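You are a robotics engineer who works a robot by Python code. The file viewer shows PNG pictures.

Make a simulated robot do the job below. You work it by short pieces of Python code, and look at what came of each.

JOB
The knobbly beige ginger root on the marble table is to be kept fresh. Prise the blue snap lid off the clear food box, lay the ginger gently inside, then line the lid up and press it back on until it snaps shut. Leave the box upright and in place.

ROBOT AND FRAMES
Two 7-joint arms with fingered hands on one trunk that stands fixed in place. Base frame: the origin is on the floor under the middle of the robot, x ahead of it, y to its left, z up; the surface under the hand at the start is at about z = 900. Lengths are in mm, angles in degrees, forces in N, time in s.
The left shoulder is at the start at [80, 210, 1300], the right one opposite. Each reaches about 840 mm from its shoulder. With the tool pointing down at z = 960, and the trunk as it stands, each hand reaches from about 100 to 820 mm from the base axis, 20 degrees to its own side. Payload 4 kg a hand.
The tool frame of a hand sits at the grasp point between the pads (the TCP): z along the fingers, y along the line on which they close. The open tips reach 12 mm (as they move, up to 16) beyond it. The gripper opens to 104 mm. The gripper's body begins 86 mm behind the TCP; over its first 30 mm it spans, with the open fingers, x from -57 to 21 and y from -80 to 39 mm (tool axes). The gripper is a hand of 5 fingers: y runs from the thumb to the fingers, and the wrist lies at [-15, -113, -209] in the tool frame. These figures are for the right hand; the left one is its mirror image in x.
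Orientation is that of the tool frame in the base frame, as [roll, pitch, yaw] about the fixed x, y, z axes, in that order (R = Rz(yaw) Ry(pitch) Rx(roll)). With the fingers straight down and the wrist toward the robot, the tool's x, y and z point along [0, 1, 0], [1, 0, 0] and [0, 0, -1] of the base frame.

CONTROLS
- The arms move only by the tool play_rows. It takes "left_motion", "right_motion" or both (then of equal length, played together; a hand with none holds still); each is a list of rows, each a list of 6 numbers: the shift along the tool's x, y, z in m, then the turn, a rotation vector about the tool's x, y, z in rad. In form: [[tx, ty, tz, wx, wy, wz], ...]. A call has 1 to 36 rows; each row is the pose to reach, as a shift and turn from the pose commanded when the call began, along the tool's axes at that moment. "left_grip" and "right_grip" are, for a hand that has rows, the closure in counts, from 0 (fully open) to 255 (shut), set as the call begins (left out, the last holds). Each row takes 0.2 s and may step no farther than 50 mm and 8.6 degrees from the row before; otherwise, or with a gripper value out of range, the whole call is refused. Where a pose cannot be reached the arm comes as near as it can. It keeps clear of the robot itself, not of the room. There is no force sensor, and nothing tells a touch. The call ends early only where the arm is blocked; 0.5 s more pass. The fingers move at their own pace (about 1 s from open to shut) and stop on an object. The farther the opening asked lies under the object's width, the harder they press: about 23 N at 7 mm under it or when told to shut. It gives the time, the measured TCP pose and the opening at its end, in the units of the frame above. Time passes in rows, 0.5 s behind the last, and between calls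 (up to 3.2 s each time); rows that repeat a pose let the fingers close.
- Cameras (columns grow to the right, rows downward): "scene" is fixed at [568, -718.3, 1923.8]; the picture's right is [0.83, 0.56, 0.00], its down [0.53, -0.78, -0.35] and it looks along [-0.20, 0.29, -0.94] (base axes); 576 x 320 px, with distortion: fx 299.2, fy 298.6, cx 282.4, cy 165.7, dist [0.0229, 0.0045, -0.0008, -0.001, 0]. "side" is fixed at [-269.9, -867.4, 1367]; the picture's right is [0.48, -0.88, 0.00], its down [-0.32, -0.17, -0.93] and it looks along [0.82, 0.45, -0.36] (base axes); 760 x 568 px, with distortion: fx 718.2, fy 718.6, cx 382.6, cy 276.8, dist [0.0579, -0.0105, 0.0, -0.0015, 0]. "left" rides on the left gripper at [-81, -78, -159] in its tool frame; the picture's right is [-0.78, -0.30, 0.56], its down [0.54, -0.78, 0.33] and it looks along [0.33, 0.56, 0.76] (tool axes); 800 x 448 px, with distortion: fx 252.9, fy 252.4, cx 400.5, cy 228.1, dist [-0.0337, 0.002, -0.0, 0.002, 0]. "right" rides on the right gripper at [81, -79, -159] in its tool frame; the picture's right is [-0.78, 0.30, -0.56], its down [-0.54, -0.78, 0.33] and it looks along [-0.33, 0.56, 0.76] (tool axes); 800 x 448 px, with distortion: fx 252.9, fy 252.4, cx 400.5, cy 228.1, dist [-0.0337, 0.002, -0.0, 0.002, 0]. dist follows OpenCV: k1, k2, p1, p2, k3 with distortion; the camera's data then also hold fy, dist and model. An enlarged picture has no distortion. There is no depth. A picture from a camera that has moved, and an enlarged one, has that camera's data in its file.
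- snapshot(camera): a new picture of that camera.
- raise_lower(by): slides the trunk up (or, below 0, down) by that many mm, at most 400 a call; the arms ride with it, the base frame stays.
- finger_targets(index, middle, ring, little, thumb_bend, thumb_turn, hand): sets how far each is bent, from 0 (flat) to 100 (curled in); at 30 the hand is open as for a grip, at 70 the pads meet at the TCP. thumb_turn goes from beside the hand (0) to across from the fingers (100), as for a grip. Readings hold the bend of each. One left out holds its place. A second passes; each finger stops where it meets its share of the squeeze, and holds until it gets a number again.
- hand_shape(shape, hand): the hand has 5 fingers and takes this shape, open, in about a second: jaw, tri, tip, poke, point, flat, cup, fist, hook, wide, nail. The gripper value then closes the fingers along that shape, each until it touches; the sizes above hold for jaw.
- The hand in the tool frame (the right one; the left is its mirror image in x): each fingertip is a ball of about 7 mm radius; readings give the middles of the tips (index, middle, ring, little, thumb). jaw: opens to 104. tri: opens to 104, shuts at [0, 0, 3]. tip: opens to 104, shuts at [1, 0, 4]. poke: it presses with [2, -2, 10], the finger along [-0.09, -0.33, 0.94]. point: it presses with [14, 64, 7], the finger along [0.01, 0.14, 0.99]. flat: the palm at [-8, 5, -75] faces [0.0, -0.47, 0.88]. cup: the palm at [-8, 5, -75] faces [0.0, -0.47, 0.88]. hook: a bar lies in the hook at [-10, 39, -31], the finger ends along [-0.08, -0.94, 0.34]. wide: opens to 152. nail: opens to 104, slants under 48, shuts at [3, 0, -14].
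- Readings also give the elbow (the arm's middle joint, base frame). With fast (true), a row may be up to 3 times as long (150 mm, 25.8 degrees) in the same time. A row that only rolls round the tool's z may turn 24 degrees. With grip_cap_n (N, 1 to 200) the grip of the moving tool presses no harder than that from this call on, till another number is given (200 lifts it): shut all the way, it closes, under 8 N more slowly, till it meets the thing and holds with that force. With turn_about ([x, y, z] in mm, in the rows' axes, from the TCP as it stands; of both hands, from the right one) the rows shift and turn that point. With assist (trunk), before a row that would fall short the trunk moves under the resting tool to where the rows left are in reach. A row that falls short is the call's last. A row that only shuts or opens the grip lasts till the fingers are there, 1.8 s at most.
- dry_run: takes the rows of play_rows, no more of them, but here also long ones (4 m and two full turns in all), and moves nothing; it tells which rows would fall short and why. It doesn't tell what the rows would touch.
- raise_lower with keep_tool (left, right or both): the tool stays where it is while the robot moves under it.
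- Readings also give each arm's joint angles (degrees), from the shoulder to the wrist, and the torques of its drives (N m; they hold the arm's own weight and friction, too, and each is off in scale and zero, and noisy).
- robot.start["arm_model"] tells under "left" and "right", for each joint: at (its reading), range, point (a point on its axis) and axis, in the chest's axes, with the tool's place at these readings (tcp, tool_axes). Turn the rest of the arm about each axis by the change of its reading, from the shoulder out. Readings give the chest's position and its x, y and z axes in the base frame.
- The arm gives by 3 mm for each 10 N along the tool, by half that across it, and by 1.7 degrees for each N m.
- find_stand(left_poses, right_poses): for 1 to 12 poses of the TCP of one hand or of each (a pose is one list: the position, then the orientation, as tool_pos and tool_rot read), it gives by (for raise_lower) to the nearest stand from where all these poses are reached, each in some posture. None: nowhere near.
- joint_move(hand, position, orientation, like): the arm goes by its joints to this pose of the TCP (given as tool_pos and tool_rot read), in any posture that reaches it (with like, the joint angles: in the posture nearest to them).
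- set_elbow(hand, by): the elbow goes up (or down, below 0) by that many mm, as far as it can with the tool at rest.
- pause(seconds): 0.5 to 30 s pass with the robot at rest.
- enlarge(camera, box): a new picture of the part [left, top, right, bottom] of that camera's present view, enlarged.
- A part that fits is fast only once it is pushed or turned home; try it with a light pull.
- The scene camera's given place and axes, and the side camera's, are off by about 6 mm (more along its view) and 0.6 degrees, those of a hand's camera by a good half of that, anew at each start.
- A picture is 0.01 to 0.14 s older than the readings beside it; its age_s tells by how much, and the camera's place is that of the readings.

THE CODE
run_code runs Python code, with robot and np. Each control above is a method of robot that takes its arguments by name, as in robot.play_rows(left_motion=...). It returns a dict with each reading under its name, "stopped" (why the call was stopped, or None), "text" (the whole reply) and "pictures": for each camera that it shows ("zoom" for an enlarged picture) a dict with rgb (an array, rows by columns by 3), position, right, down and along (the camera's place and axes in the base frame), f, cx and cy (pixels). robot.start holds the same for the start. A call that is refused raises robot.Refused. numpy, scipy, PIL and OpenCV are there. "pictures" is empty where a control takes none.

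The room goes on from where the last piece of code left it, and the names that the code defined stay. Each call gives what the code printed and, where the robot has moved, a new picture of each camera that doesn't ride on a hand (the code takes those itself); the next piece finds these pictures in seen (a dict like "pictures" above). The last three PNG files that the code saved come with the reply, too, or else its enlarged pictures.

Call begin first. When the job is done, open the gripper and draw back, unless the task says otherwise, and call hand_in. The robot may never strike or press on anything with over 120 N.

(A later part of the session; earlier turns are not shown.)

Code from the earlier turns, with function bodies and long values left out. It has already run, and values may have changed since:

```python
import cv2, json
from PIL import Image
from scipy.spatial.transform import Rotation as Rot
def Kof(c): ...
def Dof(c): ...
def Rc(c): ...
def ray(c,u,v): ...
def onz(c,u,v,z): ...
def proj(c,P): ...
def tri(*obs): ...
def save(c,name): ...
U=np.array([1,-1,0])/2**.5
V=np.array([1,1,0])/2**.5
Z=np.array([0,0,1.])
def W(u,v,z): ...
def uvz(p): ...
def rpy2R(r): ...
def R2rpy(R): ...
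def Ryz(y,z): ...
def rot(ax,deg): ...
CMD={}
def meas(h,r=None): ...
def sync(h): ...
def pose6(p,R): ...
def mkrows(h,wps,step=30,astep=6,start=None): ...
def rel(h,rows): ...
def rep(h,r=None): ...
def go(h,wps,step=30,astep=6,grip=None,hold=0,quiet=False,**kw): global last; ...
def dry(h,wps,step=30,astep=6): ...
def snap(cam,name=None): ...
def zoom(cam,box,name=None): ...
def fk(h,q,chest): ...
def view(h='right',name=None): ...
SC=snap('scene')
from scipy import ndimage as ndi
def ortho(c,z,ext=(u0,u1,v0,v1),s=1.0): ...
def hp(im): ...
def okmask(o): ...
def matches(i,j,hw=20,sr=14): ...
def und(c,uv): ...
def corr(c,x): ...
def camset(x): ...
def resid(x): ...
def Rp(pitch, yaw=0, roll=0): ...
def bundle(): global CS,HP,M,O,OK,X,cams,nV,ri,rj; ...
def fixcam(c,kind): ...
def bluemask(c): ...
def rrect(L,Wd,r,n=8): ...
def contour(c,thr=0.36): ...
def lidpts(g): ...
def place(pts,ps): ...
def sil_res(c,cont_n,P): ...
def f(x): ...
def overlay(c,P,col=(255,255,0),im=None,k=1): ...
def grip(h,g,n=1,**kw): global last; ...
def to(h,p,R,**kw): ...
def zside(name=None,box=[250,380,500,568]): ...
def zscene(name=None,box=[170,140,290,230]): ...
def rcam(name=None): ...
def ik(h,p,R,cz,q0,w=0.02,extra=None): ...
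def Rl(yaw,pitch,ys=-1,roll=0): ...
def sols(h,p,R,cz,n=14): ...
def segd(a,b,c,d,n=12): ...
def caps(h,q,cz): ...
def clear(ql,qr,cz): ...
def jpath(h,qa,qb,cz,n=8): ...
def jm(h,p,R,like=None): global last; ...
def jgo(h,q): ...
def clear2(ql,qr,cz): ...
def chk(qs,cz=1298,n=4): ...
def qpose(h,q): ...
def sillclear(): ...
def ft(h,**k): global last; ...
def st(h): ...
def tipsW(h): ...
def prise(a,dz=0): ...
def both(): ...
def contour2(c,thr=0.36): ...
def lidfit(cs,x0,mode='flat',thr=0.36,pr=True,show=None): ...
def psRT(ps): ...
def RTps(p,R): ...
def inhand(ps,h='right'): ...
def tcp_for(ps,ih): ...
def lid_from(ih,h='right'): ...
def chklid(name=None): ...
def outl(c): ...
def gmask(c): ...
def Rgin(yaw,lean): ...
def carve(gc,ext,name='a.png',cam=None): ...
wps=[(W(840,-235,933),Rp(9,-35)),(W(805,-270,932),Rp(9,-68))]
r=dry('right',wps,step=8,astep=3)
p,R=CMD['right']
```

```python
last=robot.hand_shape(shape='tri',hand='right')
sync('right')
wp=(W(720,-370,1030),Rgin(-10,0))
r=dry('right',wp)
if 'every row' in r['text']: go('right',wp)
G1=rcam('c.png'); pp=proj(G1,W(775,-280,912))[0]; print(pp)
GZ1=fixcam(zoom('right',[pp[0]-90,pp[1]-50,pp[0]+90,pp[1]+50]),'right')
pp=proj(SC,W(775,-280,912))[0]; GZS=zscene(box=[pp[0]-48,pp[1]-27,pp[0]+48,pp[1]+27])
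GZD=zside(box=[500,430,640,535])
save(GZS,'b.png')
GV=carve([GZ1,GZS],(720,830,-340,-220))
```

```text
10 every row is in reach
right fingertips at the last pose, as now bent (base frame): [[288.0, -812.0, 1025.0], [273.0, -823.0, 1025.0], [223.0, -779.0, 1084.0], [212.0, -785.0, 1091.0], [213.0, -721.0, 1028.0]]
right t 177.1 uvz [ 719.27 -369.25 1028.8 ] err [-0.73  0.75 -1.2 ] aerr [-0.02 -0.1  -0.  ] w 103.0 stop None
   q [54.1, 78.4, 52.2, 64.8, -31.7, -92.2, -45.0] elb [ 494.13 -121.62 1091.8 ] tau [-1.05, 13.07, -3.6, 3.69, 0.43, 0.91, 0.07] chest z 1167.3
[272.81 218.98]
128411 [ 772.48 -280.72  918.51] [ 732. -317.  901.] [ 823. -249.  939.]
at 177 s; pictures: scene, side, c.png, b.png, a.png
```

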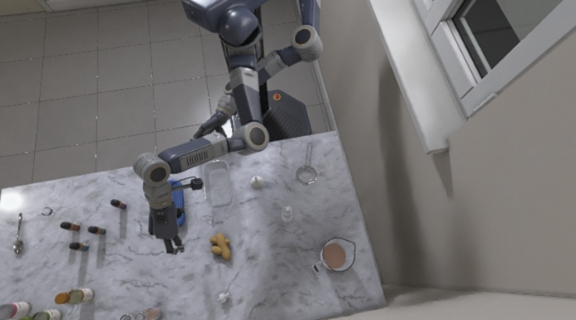

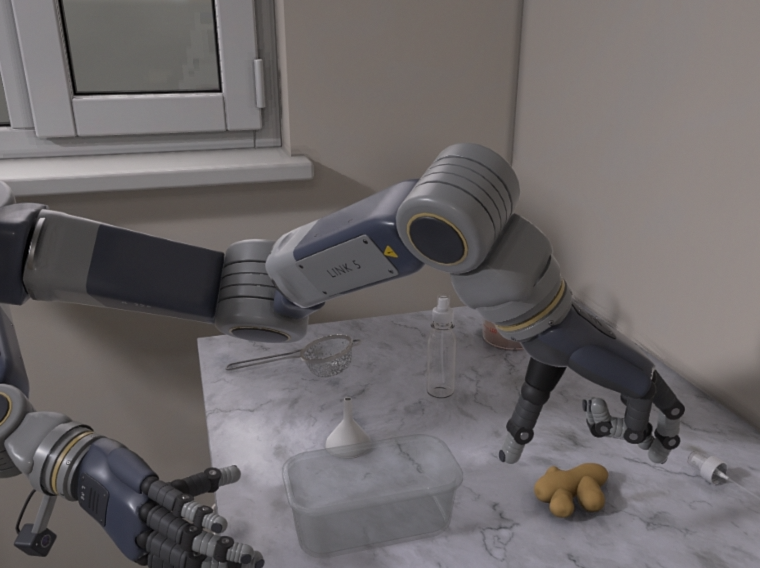

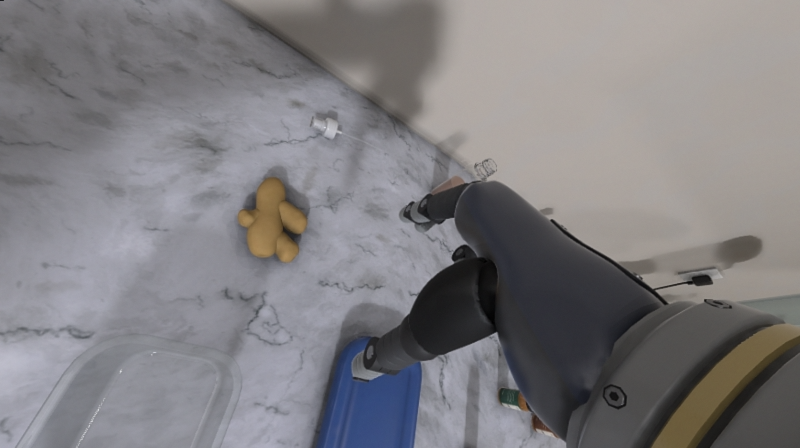

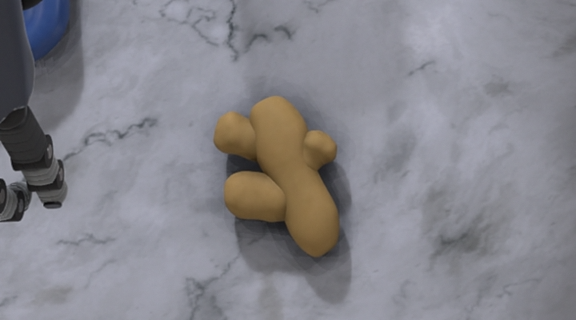

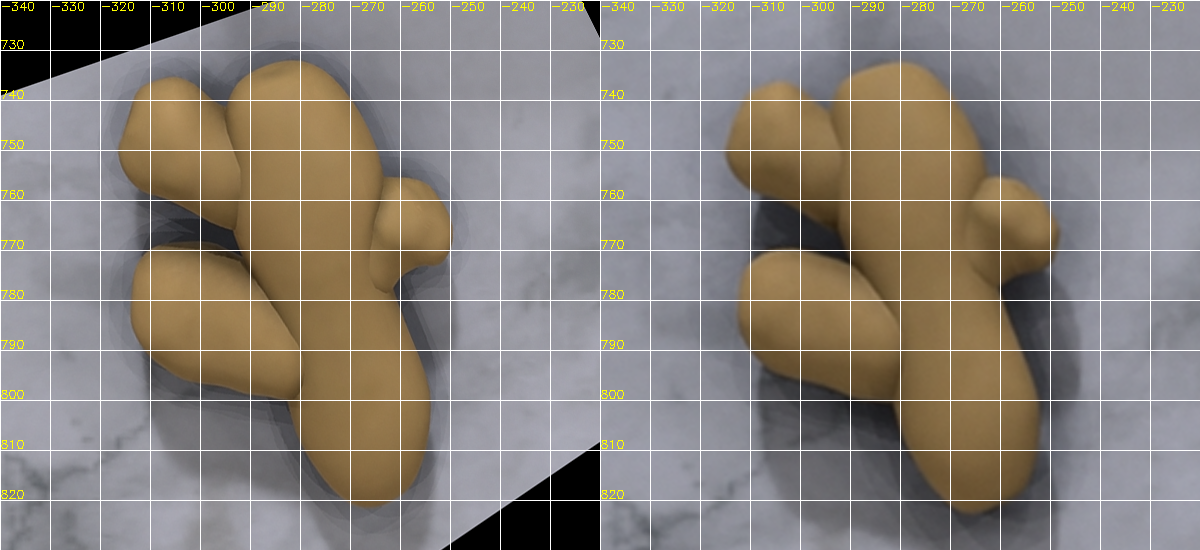

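```python
to('right',W(600,-360,1030),Rgin(-10,0))
BH=rcam(); pp=proj(BH,W(570,-260,950))[0]; print(pp)
BHz=fixcam(zoom('right',[pp[0]-170,pp[1]-110,pp[0]+170,pp[1]+110]),'right')
BD=zside(box=[260,400,484,568])
def enh(im,lo=2,hi=98):
    g=np.asarray(im).astype(np.float32); a,b=np.percentile(g,[lo,hi]); return np.clip((g-a)/(b-a)*255,0,255).astype(np.uint8)
def grid(c,z,ext,k=5,step=10):
    im=enh(ortho(c,z,ext,s=1/k)[0]).copy(); H,Wd=im.shape[:2]
    for g in range(ext[0],ext[1],step): cv2.line(im,(0,(g-ext[0])*k),(14,(g-ext[0])*k),(255,255,0),1); cv2.putText(im,str(g),(16,(g-ext[0])*k+4),0,.4,(255,255,0))
    for g in range(ext[2],ext[3],step): cv2.line(im,((g-ext[2])*k,0),((g-ext[2])*k,14),(255,255,0),1); cv2.putText(im,str(g),((g-ext[2])*k-14,26),0,.4,(255,255,0))
    return im
Image.fromarray(enh(BHz['rgb'])).save('b.png'); Image.fromarray(enh(BD['rgb'])).save('c.png')
Image.fromarray(np.hstack([grid(c,963,(470,670,-320,-200)) for c in (BHz,BD)])).save('a.png')
```

```text
right t 178.3 uvz [ 598.57 -357.73 1032.7 ] err [-1.43  2.27  2.7 ] aerr [-0.13 -0.18  0.  ] w 103.0 stop None
   q [51.7, 72.7, 54.0, 92.5, -31.4, -110.2, -58.4] elb [ 485.99 -108.82 1068.5 ] tau [0.29, 10.97, -4.23, 2.29, 0.51, 0.48, 0.06] chest z 1165.4
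[224.02 293.74]
at 178 s; pictures: scene, side, b.png, c.png, a.png
```

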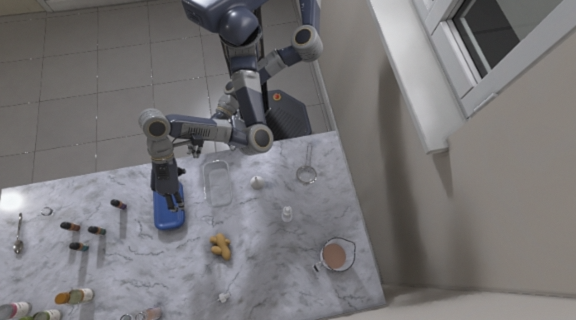

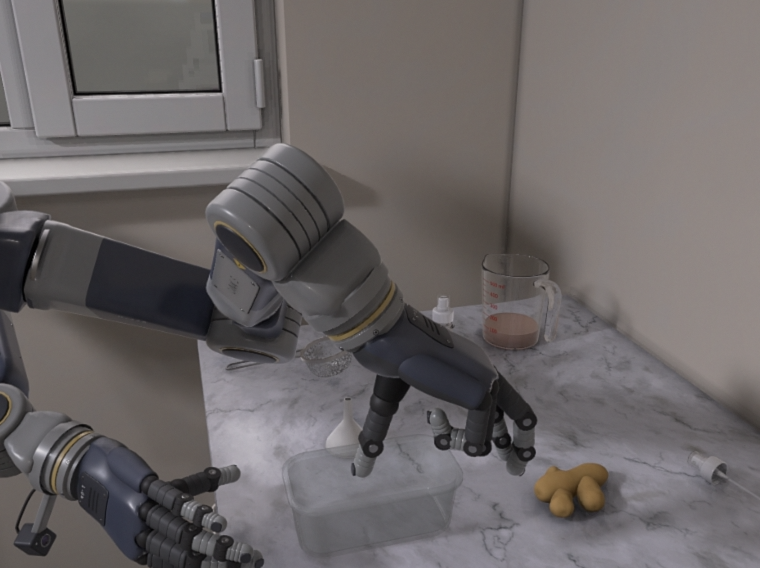

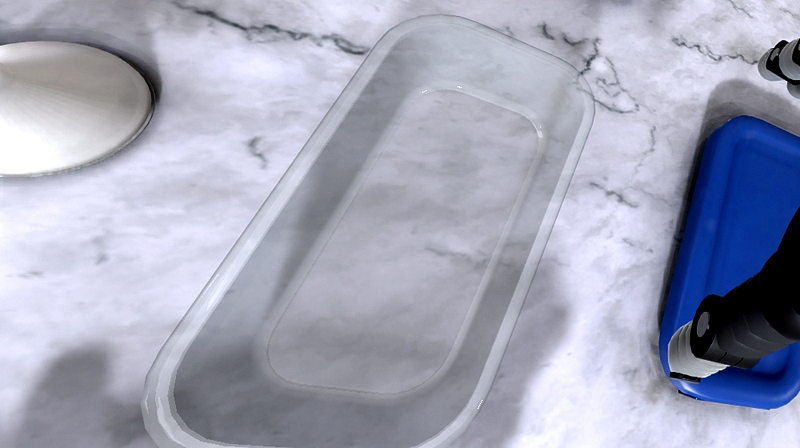

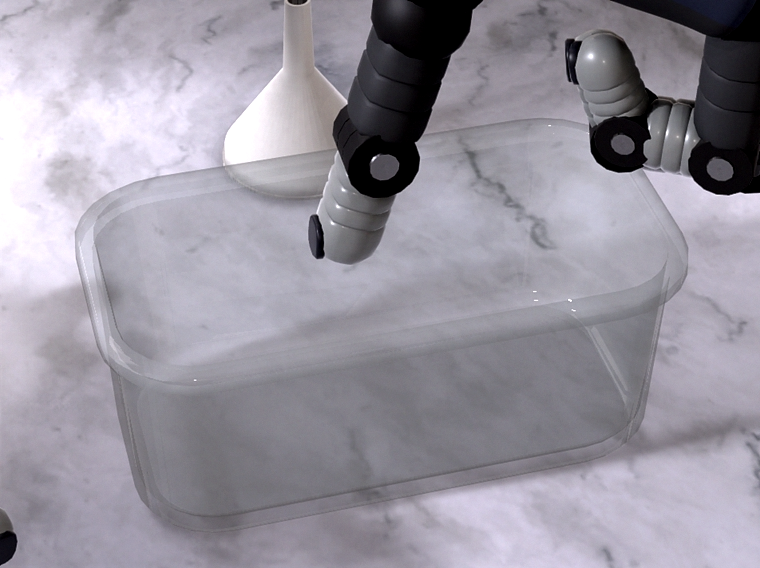

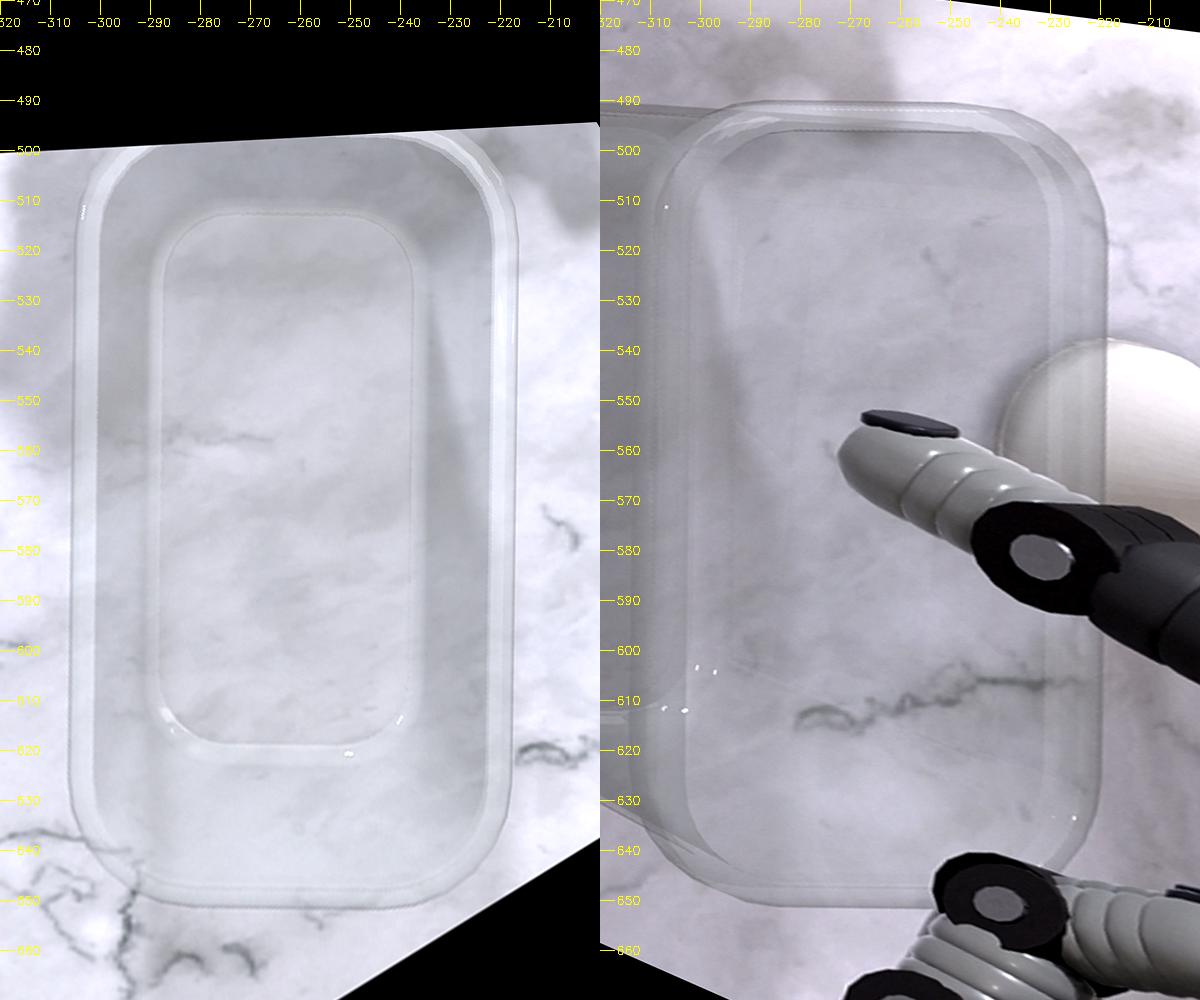

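```python
GZD=zside(box=[500,430,640,535]); save(GZD,'b.png')
GV=carve([GZ1,GZS,GZD],(720,830,-340,-220))
for uu in (734,737,742,750,800,810,816,819):
    s=GV[GV[:,0]==uu]; print(uu,s[:,1].min(),s[:,1].max(),s[:,2].min(),s[:,2].max(),s.mean(0))
m=gmask(GZD); ys,xs=np.where(m)
i=xs.argmin(); j=xs.argmax(); print((xs[i],ys[xs==xs[i]].mean()),(xs[j],ys[xs==xs[j]].mean()))
for (x,y),vv in (((xs[i],ys[xs==xs[i]].mean()),-280),((xs[j],ys[xs==xs[j]].mean()),-268)):
    o,d=ray(GZD,x,y); t=(vv-o@V)/(d@V); print(uvz(o+t*d))
robot.pause(seconds=0.5);
```

```text
106967 [ 772.46 -282.2   917.06] [ 732. -316.  901.] [ 823. -249.  939.]
734 -289.0 -275.0 911.0 928.0 [ 734.   -281.28  917.76]
737 -309.0 -271.0 907.0 936.0 [ 737.   -284.97  918.46]
742 -314.0 -268.0 901.0 939.0 [ 742.   -290.21  919.95]
750 -315.0 -264.0 901.0 939.0 [ 750.   -289.43  919.36]
800 -291.0 -254.0 901.0 935.0 [ 800.   -271.17  913.82]
810 -279.0 -254.0 901.0 928.0 [ 810.   -266.81  912.34]
816 -276.0 -255.0 901.0 921.0 [ 816.   -265.34  910.39]
819 -273.0 -257.0 901.0 918.0 [ 819.   -265.23  909.34]
(np.int64(186), np.float64(320.5)) (np.int64(586), np.float64(241.0))
[ 731.44 -280.    920.14]
[ 822.74 -268.    910.17]
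at 179 s; pictures: scene, side, b.png, a.png
```

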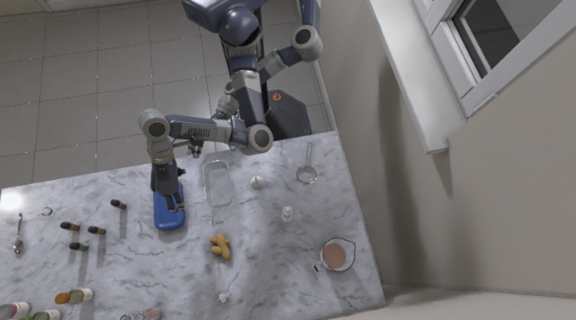

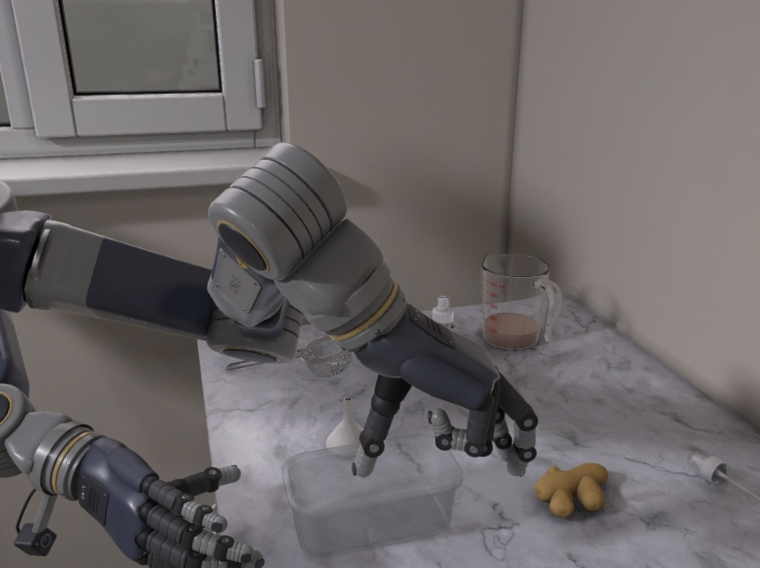

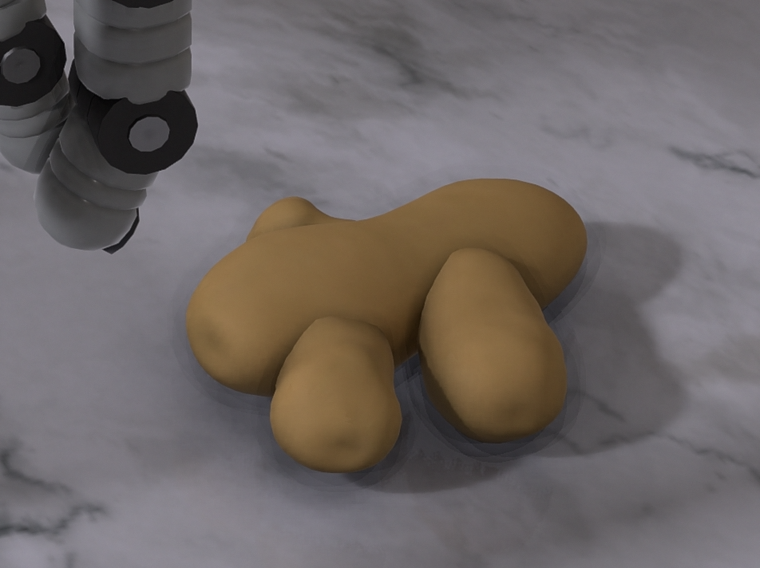

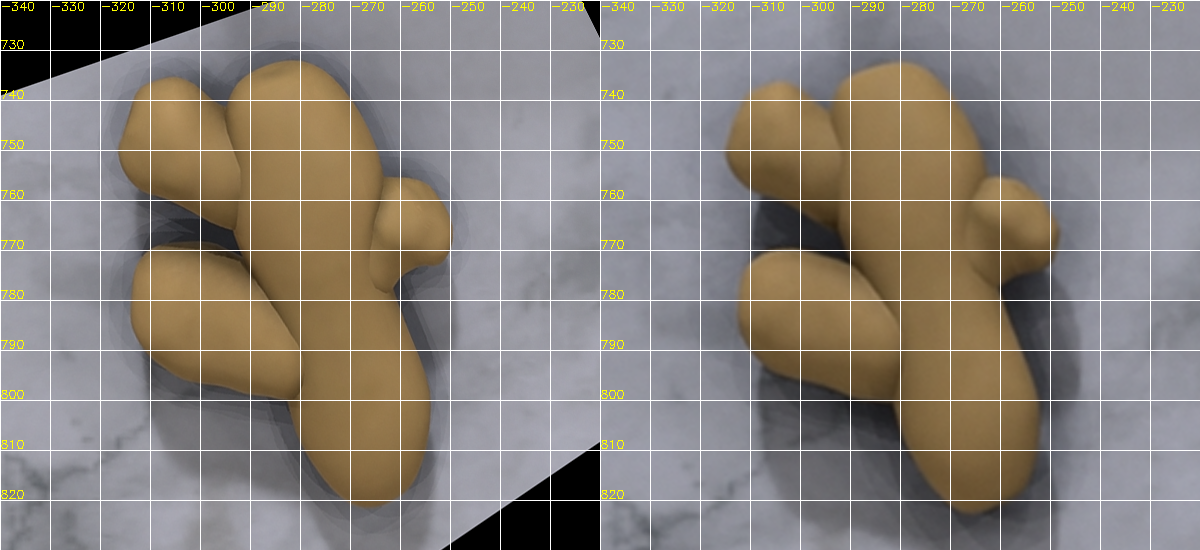

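```python
def Rg(yaw,pitch,lean): return rot(Z,yaw)@Ryz(U,-Z)@rot([1,0,0],-pitch)@rot([0,1,0],-lean)
RGi=Rg(10.1,-3,3); PGi=W(776.5,-274,913)-RGi@np.array([0,0,2.8])
to('right',W(700,-330,1040),Rg(0,0,0))
last=robot.set_elbow(hand='right',by=120); sync('right'); rep('right')
RB=Rg(-0.7,-1,5)
r=dry('right',[(PGi+Z*50,RGi),(PGi,RGi),(PGi+Z*95,RGi),(W(570,-255,1010),RB),(W(570,-255,918),RB)])
to('right',PGi+Z*45,RGi,step=20); st('right'); print(tipsW('right'))
print(ndi.center_of_mass(gmask(GZD)),ndi.center_of_mass(gmask(zside(box=[500,430,640,535]))))
rcam('a.png'); zside('b.png',[460,370,680,535]);
```

```text
right t 180.0 uvz [ 701.59 -329.09 1037.5 ] err [ 1.59  0.91 -2.5 ] aerr [ 0.1  0.6 -0.2] w 103.0 stop None
   q [50.4, 78.6, 52.4, 71.2, -30.5, -100.9, -53.2] elb [ 496.81 -102.67 1092.1 ] tau [-1.06, 12.12, -3.22, 3.21, 0.64, 0.66, -0.05] chest z 1162.4
right t 181.4 uvz [ 701.73 -328.95 1037.  ] err [0. 0. 0.] aerr [0. 0. 0.] w 103.0 stop None
   q [42.2, 99.5, 84.8, 71.3, -63.3, -84.3, -68.6] elb [ 499.57  -57.63 1211.3 ] tau [-0.68, 11.78, -5.45, 0.4, 0.74, 0.4, 0.04] chest z 1162.2
21 every row is in reach
right fingertips at the last pose, as now bent (base frame): [[266.0, -621.0, 913.0], [255.0, -635.0, 914.0], [201.0, -596.0, 975.0], [193.0, -603.0, 983.0], [179.0, -544.0, 916.0]]
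right t 183.4 uvz [ 777.25 -276.76  961.6 ] err [ 0.63 -2.93  0.81] aerr [ 0.18 -0.48  0.17] w 103.0 stop None
   q [40.7, 92.9, 89.5, 56.0, -62.0, -74.1, -66.9] elb [ 502.05  -49.92 1167.7 ] tau [-0.8, 13.03, -4.01, 1.1, 0.64, 0.55, -0.04] chest z 1154.1
[[8.3, 57.6, 2.8], [-9.2, 59.3, 4.0], [-24.5, -7.1, -54.8], [-36.7, -7.4, -61.6], [-1.0, -59.0, 1.7]] [31.0, 30.0, 95.0, 96.0, 30.0, 97.0] 103.0
[[ 832.28 -258.51  955.88]
 [ 837.07 -275.46  955.49]
 [ 776.54 -298.94 1017.83]
 [ 778.67 -310.58 1025.24]
 [ 719.38 -288.35  962.52]]
(np.float64(316.8334777779134), np.float64(393.93194829290917)) (np.float64(316.8548912844429), np.float64(393.91239271892664))
at 183 s; pictures: scene, side, a.png, b.png
```

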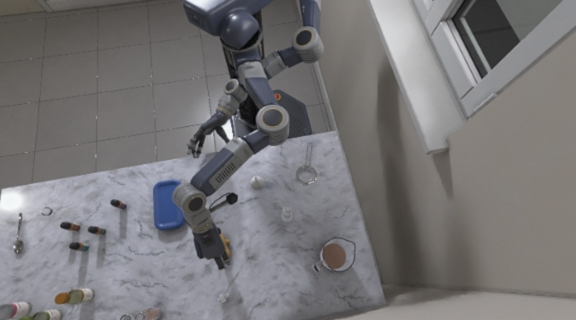

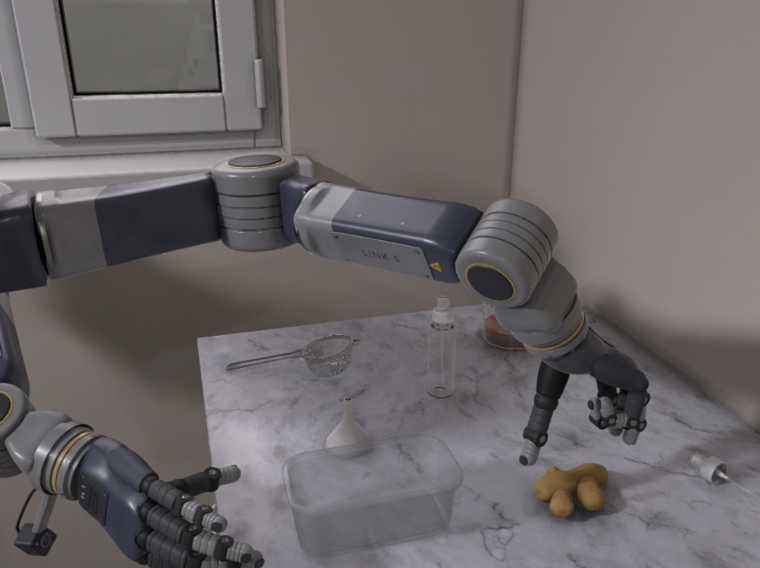

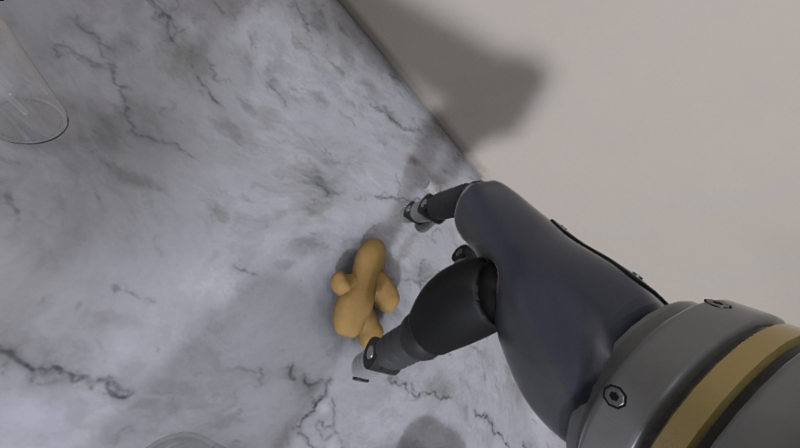

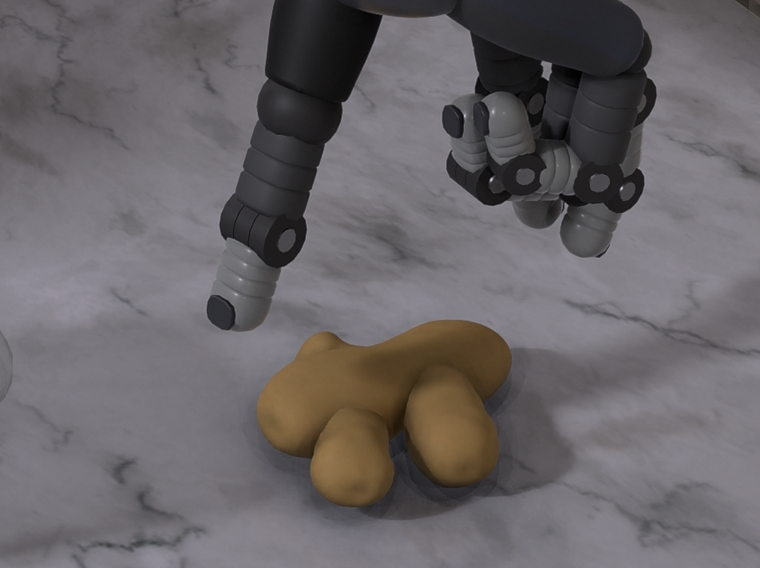

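```python
def fine(h,p,R,tol=0.9,n=3,step=4):
    for i in range(n):
        sync(h); e=p-CMD[h][0]; ea=np.degrees(np.linalg.norm(Rot.from_matrix(R@CMD[h][1].T).as_rotvec()))
        if np.linalg.norm(e)<tol and ea<0.45: break
        go(h,(p,R),step=step,astep=1,quiet=True)
    print('fine',i,uvz(meas(h)[0]-p))
to('right',PGi+Z*25,RGi,step=8)
to('right',PGi+Z*8,RGi,step=6)
fine('right',PGi+Z*0.5,RGi,tol=1.2); rep('right'); print(tipsW('right'))
print(ndi.center_of_mass(gmask(zside(box=[500,430,640,535]))))
rcam('a.png'); zside('b.png',[480,400,660,535]);
```

```text
right t 184.4 uvz [ 773.86 -272.52  940.4 ] err [-2.76  1.31 -0.39] aerr [0.29 0.05 0.04] w 103.0 stop None
   q [40.2, 90.6, 90.1, 56.7, -60.6, -72.9, -67.6] elb [ 500.49  -49.92 1156.6 ] tau [-0.75, 13.2, -4.33, 1.16, 0.6, 0.52, -0.02] chest z 1154.1
right t 185.4 uvz [ 779.94 -274.64  923.6 ] err [ 3.32 -0.81 -0.19] aerr [-0.37  0.33  0.22] w 103.0 stop None
   q [40.8, 88.8, 90.3, 55.1, -59.7, -71.2, -67.5] elb [ 502.54  -49.   1150.7 ] tau [-0.7, 13.25, -4.12, 1.13, 0.6, 0.51, 0.02] chest z 1154.1
fine 2 [ 0.28  1.52 -0.49]
right t 187.2 uvz [ 776.9  -272.31  915.8 ] err [ 0.28  1.52 -0.49] aerr [ 0.25 -0.26 -0.34] w 103.0 stop None
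   q [40.2, 87.9, 90.8, 56.2, -58.3, -70.5, -68.4] elb [ 499.78  -45.96 1142.4 ] tau [-0.81, 13.52, -4.0, 1.21, 0.63, 0.55, 0.04] chest z 1154.1
[[ 832.07 -254.54  909.89]
 [ 836.7  -271.53  909.47]
 [ 776.2  -294.54  972.  ]
 [ 778.26 -306.21  979.4 ]
 [ 718.93 -283.39  916.93]]
(np.float64(319.9055701710007), np.float64(394.00799352423354))
at 187 s; pictures: scene, side, a.png, b.png
```

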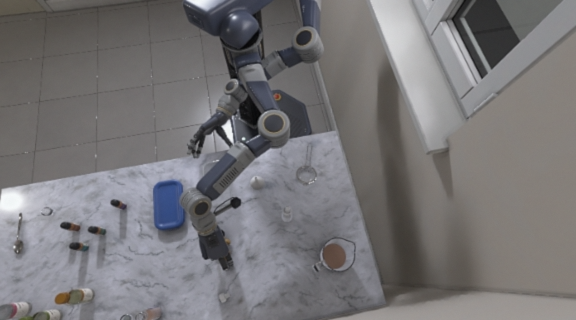

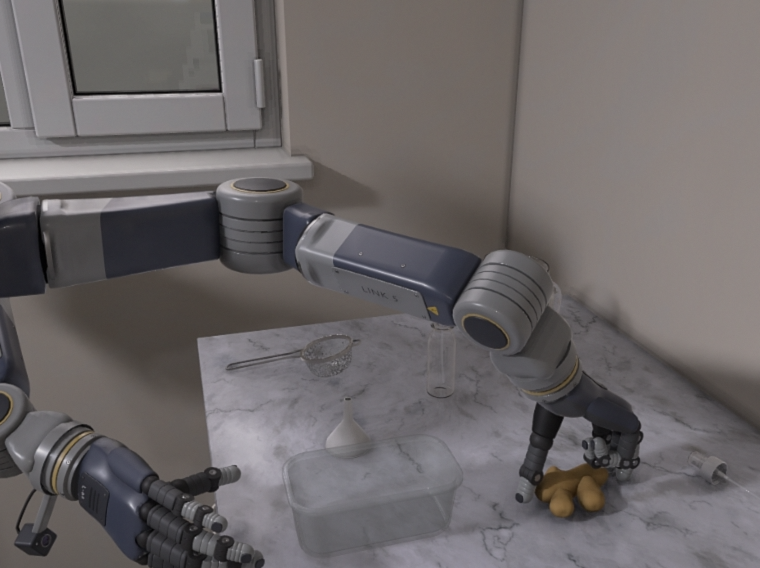

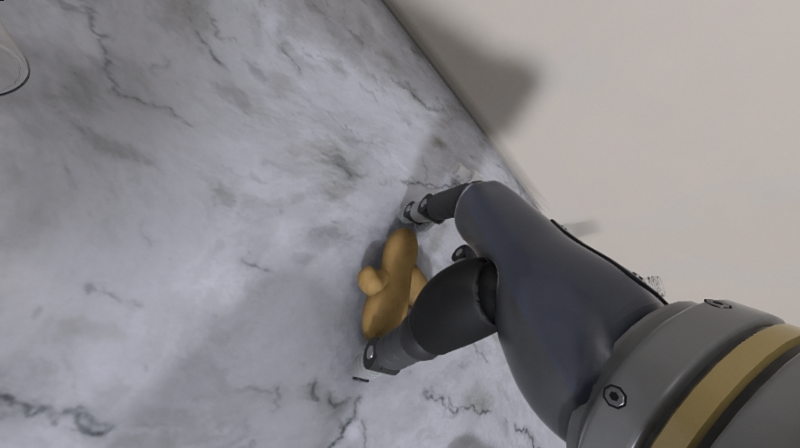

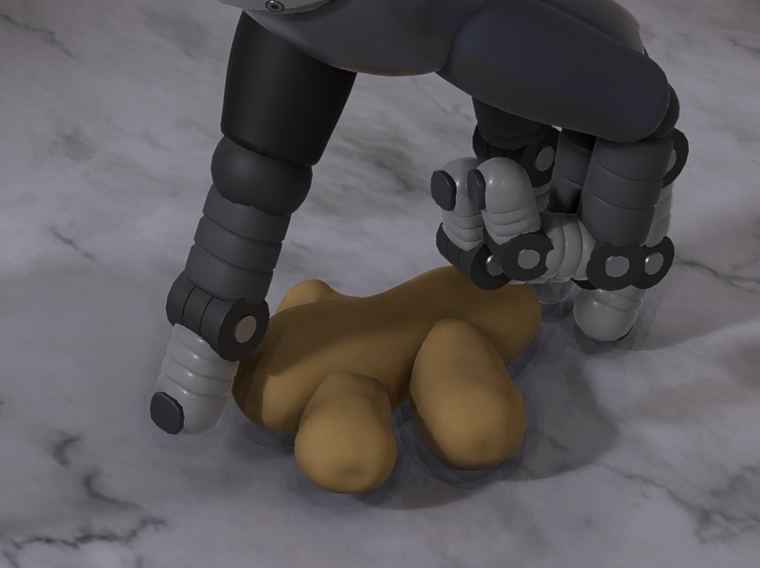

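```python
grip('right',22,grip_cap_n=10); grip('right',75,n=4,grip_cap_n=10); print(tipsW('right'))
a=rcam(); zside('a.png',[480,400,660,535])
p,R=CMD['right']; go('right',(p+Z*16,R),step=4); st('right')
zside('b.png',[480,400,660,535]); GH=rcam('c.png')
```

```text
right grip 22 w 96.8 tips [[7.0, 52.2, 6.0], [-9.5, 55.1, 4.3], [-25.1, -7.1, -55.6], [-37.3, -8.2, -62.6], [-0.6, -52.0, 3.6]] bend [34.0, 34.0, 95.0, 97.0, 16.0, 98.0] None
right grip 75 w 94.3 tips [[8.8, 50.8, 5.0], [-8.9, 51.0, 5.0], [-24.9, -5.4, -65.7], [-36.7, -5.8, -71.0], [0.0, -47.1, 5.3]] bend [34.0, 36.0, 100.0, 100.0, 34.0, 98.0] None
[[ 825.18 -255.26  908.26]
 [ 828.45 -272.64  909.18]
 [ 778.35 -293.8   983.19]
 [ 780.2  -305.16  989.12]
 [ 730.35 -280.68  913.03]]
right t 190.6 uvz [ 776.47 -272.87  932.1 ] err [-0.14  0.96 -0.19] aerr [ 0.15 -0.28 -0.14] w 94.0 stop None
   q [40.2, 90.4, 91.2, 56.5, -60.7, -71.5, -67.9] elb [ 501.98  -48.3  1157.7 ] tau [0.12, 13.95, -4.6, 0.72, 0.57, 0.45, 0.05] chest z 1151.2
[[8.8, 50.8, 5.0], [-9.2, 50.7, 4.2], [-25.8, -3.6, -66.3], [-36.7, -5.8, -71.0], [0.2, -45.4, 5.0]] [34.0, 36.0, 100.0, 100.0, 34.0, 98.0] 94.0
at 191 s; pictures: scene, side, a.png, b.png, c.png
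```

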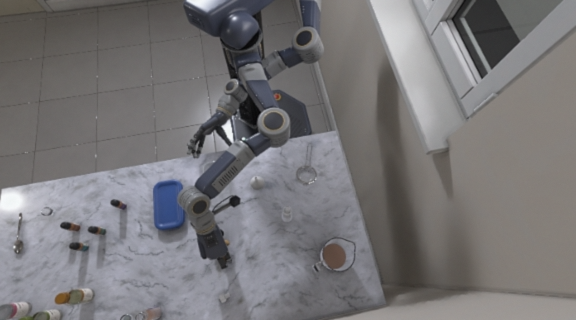

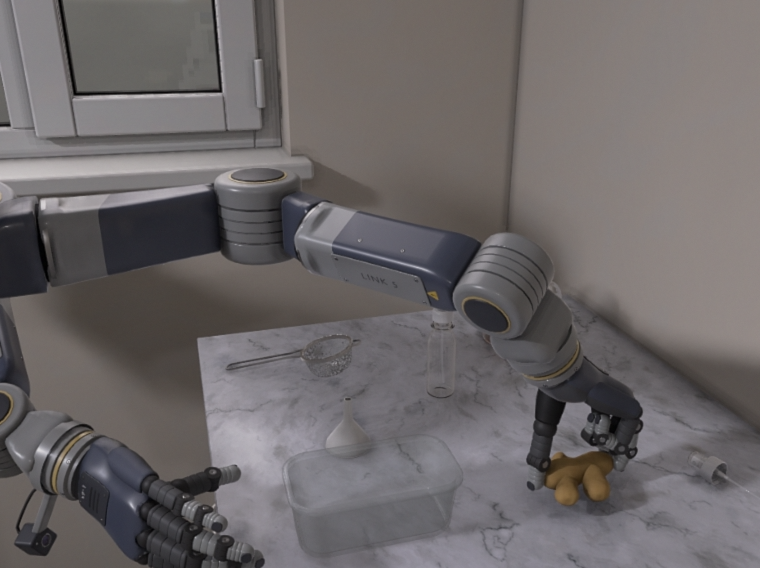

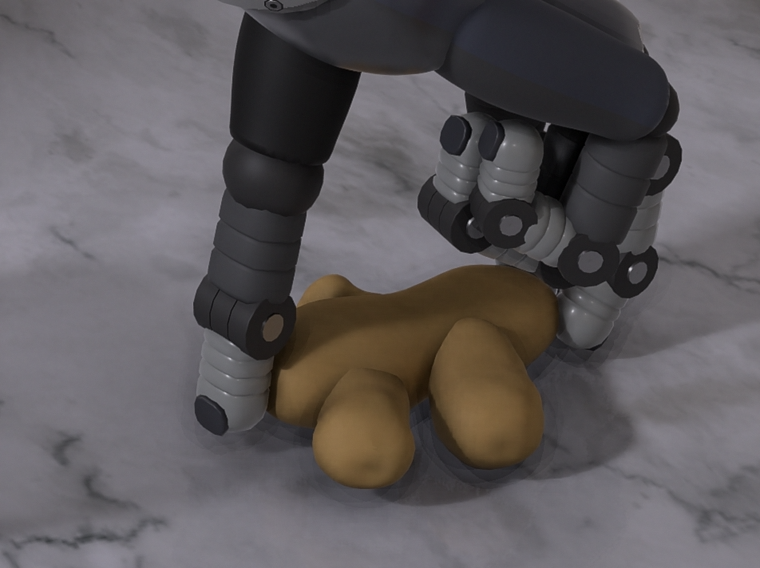

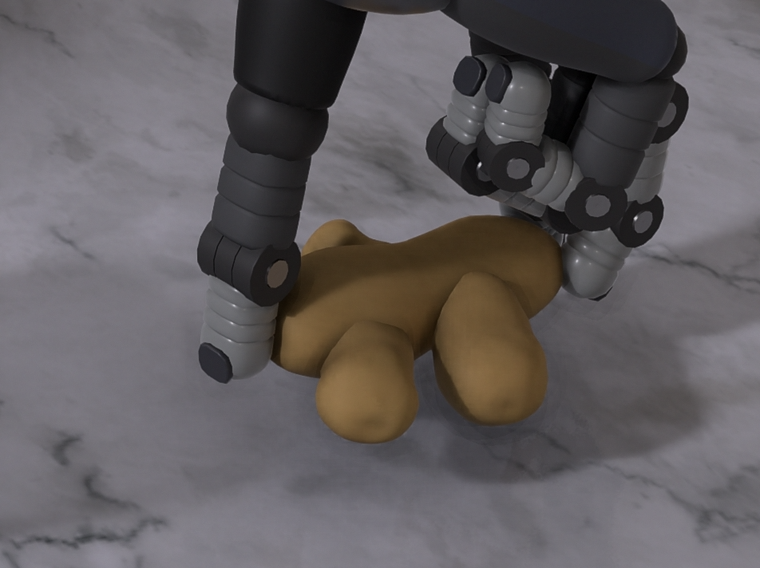

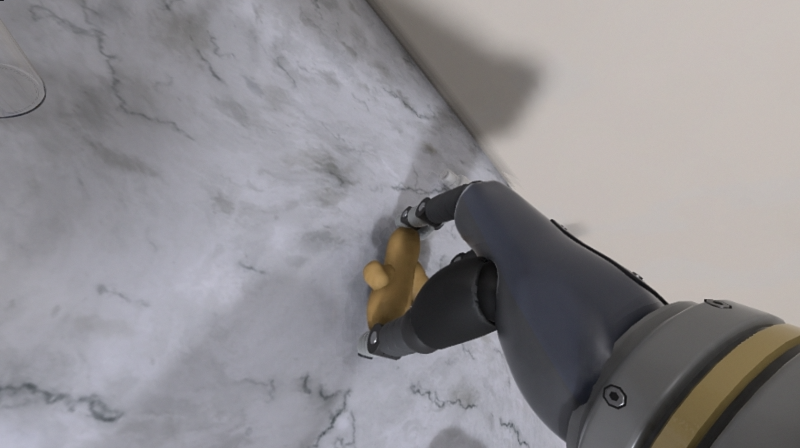

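```python
RB=Rg(-0.7,-2,4)
sync('right'); p,R=CMD['right']
go('right',[(p+Z*75,R),(W(566,-254,1005),RB)],step=15,astep=2); st('right')
print(clear2(last['left_joint angles'],last['right_joint angles'],last['chest position'][2]))
fine('right',W(566,-254,992),RB,tol=1.2); rep('right')
A=rcam(); pp=proj(A,W(570,-260,960))[0]
Az=fixcam(zoom('right',[pp[0]-130,pp[1]-110,pp[0]+130,pp[1]+110]),'right'); Image.fromarray(enh(Az['rgb'])).save('a.png')
Bz=zside('b.png',[250,370,510,568]); Cz=zscene('c.png')
```

```text
right t 195.2 uvz [ 567.74 -253.36 1004.7 ] err [ 1.74  0.64 -0.3 ] aerr [-0.3   0.1  -0.15] w 93.9 stop None
   q [20.6, 99.0, 81.4, 111.3, -66.6, -88.9, -87.5] elb [ 466.83   47.23 1202.  ] tau [0.16, 8.99, -5.72, -0.23, 0.66, 0.08, 0.06] chest z 1155.5
[[7.9, 50.9, 4.6], [-8.6, 50.5, 5.5], [-25.8, -3.6, -66.3], [-36.7, -5.8, -71.0], [0.2, -45.4, 5.0]] [34.0, 36.0, 100.0, 100.0, 34.0, 98.0] 93.9
[(29, 'fa', 'sh'), (36, 'fa', 'ua')]
fine 2 [-2.44  1.14 -0.2 ]
right t 197.8 uvz [ 563.56 -252.86  991.8 ] err [-2.44  1.14 -0.2 ] aerr [ 0.3   0.09 -0.15] w 91.4 stop None
   q [21.1, 97.6, 83.2, 112.1, -64.7, -88.7, -88.7] elb [ 467.19   49.29 1193.9 ] tau [-0.78, 7.98, -5.65, 0.35, 0.7, 0.25, 0.07] chest z 1155.5
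at 198 s; pictures: scene, side, a.png, b.png, c.png
```

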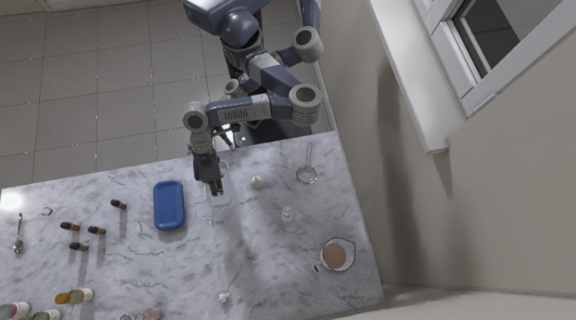

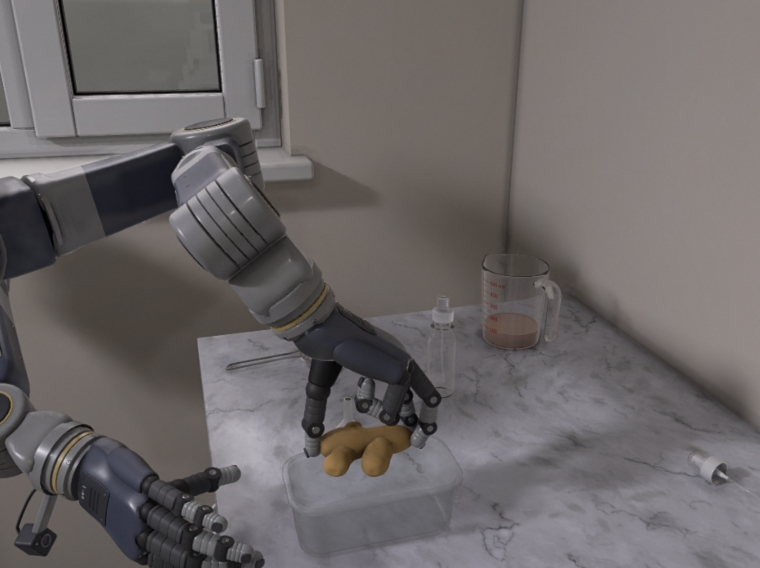

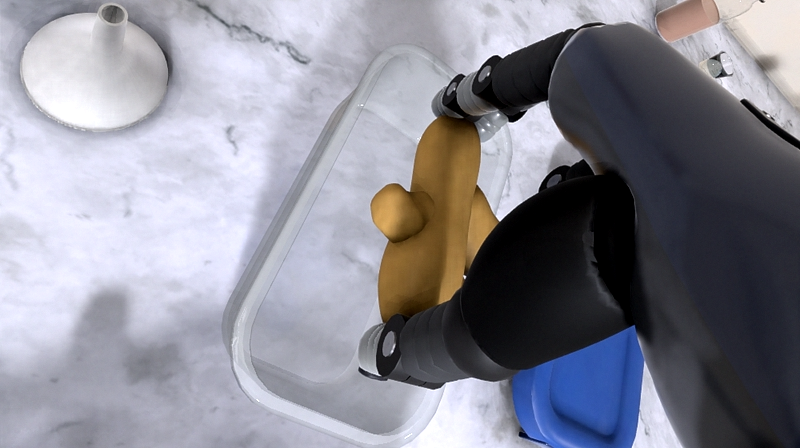

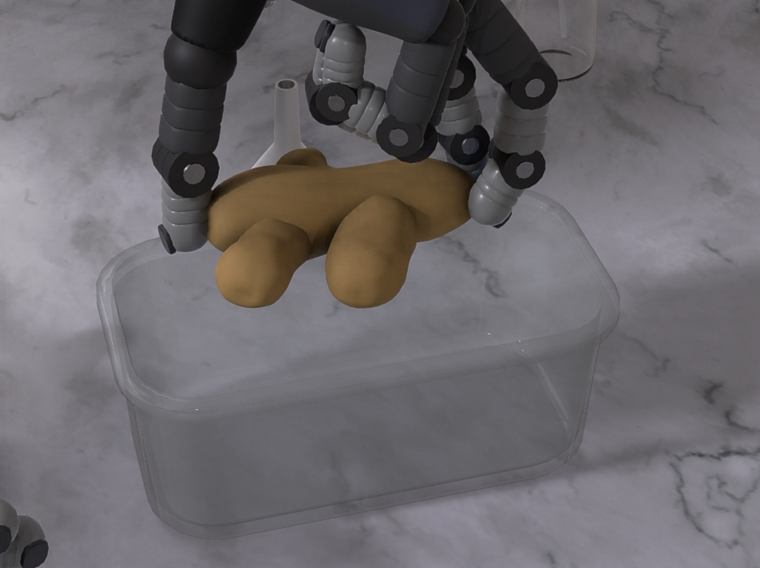

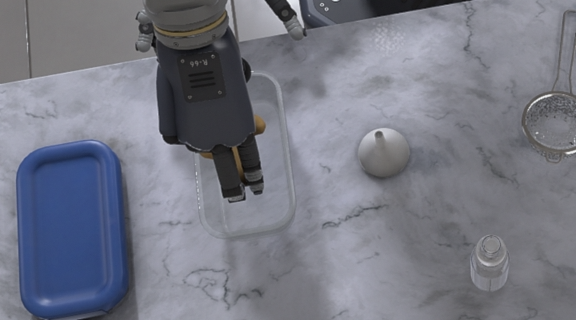

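```python
print('small knob',[ (uvz(t[0]),np.round(t[1],1)) for t in [tri((Az,396,211),(Bz,302,168))]])
print('knobs',[uvz(onz(Bz,*p,z)) for z in (982,988) for p in [(250,275),(366,266)]])
print('scene',[uvz(onz(Cz,*p,990)) for p in [(266,123),(201,153)]])
fine('right',W(566,-254.5,975),RB,tol=1.2,n=1,step=6)
fine('right',W(566,-254.5,950),RB,tol=1.2,n=1,step=5); rep('right'); st('right')
A=rcam(); pp=proj(A,W(570,-260,950))[0]
Az=fixcam(zoom('right',[pp[0]-150,pp[1]-120,pp[0]+150,pp[1]+120]),'right'); Image.fromarray(enh(Az['rgb'])).save('a.png')
Bz=zside('b.png',[250,370,510,568]); Cz=zscene('c.png')
```

```text
small knob [(array([ 559.4 , -238.23,  993.45]), array([0.9, 0.9]))]
knobs [array([ 534.77, -273.41,  982.  ]), array([ 570.21, -278.86,  982.  ]), array([ 533.05, -281.58,  988.  ]), array([ 567.94, -286.94,  988.  ])]
scene [array([ 560.03, -229.49,  990.  ]), array([ 577.43, -291.53,  990.  ])]
fine 0 [ 0.46 -1.68  0.7 ]
fine 0 [-0.46  0.08  0.6 ]
right t 200.6 uvz [ 565.54 -254.42  950.6 ] err [-0.46  0.08  0.6 ] aerr [-0.1  -0.    0.36] w 90.8 stop None
   q [21.1, 92.9, 89.9, 112.9, -57.5, -85.0, -91.9] elb [ 469.73   47.45 1171.1 ] tau [-1.05, 8.65, -5.34, 0.95, 0.75, 0.12, -0.01] chest z 1156.7
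[[8.8, 50.0, 4.8], [-9.7, 49.8, 4.2], [-25.8, -3.6, -66.3], [-36.7, -5.8, -71.0], [-1.0, -45.7, 4.1]] [35.0, 37.0, 100.0, 100.0, 36.0, 99.0] 90.8
at 201 s; pictures: scene, side, a.png, b.png, c.png
```

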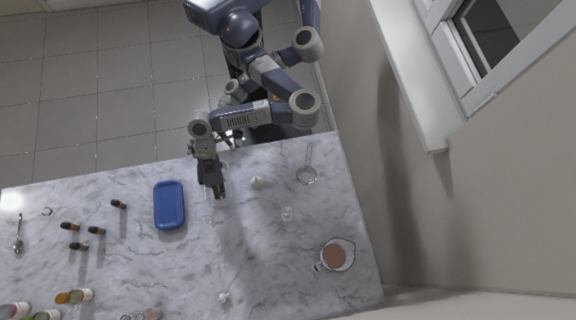

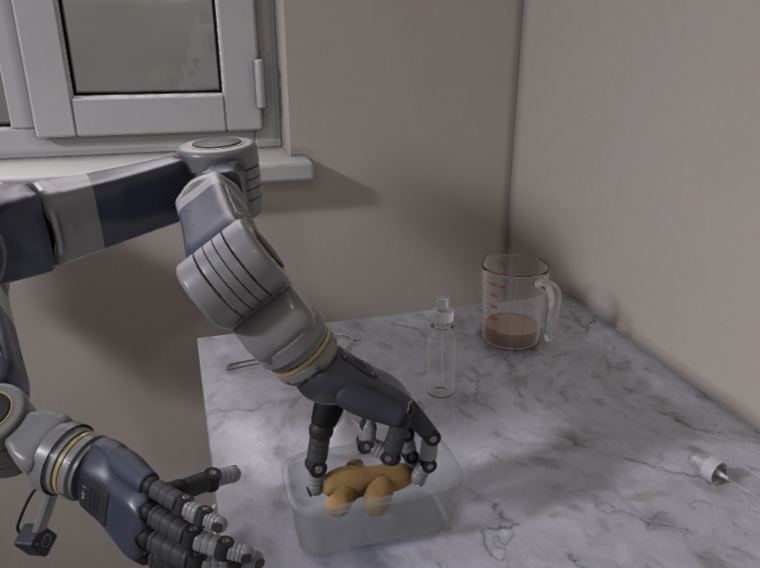

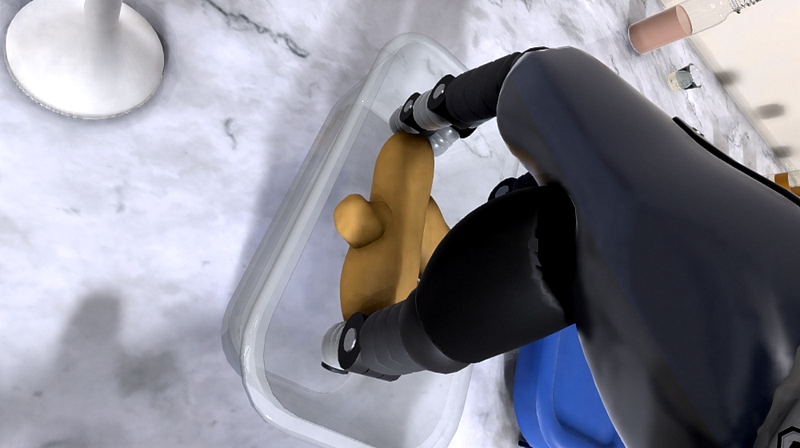

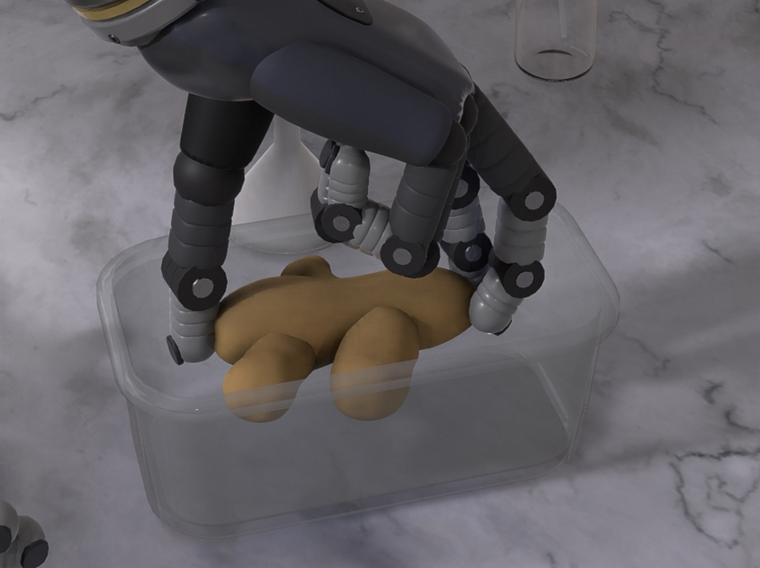

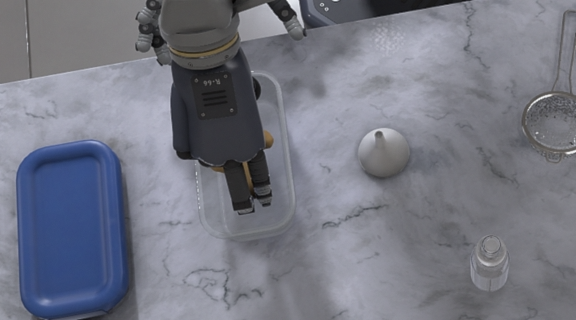

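```python
fine('right',W(567,-254.3,930),RB,tol=1.2,n=1,step=4); zside('a.png',[250,370,510,568])
fine('right',W(567,-254.3,920),RB,tol=1.2,n=1,step=2); rep('right'); st('right'); print(tipsW('right'))
Bz=zside('b.png',[250,370,510,568]); Cz=zscene('c.png')
```

```text
fine 0 [ 0.74 -0.89  0.3 ]
fine 0 [-0.47  1.72  1.9 ]
right t 204.0 uvz [ 566.53 -252.58  921.9 ] err [-0.47  1.72  1.9 ] aerr [0.1  0.09 0.15] w 83.5 stop None
   q [20.9, 91.6, 93.8, 112.7, -54.7, -82.2, -93.1] elb [ 472.91   49.36 1159.3 ] tau [-0.6, 7.72, -4.93, 1.18, 0.57, 0.33, 0.06] chest z 1148.0
[[9.2, 47.6, 4.0], [-9.7, 47.9, 3.9], [-25.8, -3.6, -66.3], [-36.7, -5.8, -71.0], [0.0, -45.9, 4.2]] [38.0, 38.0, 100.0, 100.0, 39.0, 99.0] 83.5
[[ 614.02 -244.12  915.55]
 [ 614.19 -262.97  916.92]
 [ 565.22 -273.79  989.89]
 [ 563.12 -284.33  995.4 ]
 [ 520.51 -252.43  919.39]]
at 204 s; pictures: scene, side, a.png, b.png, c.png
```

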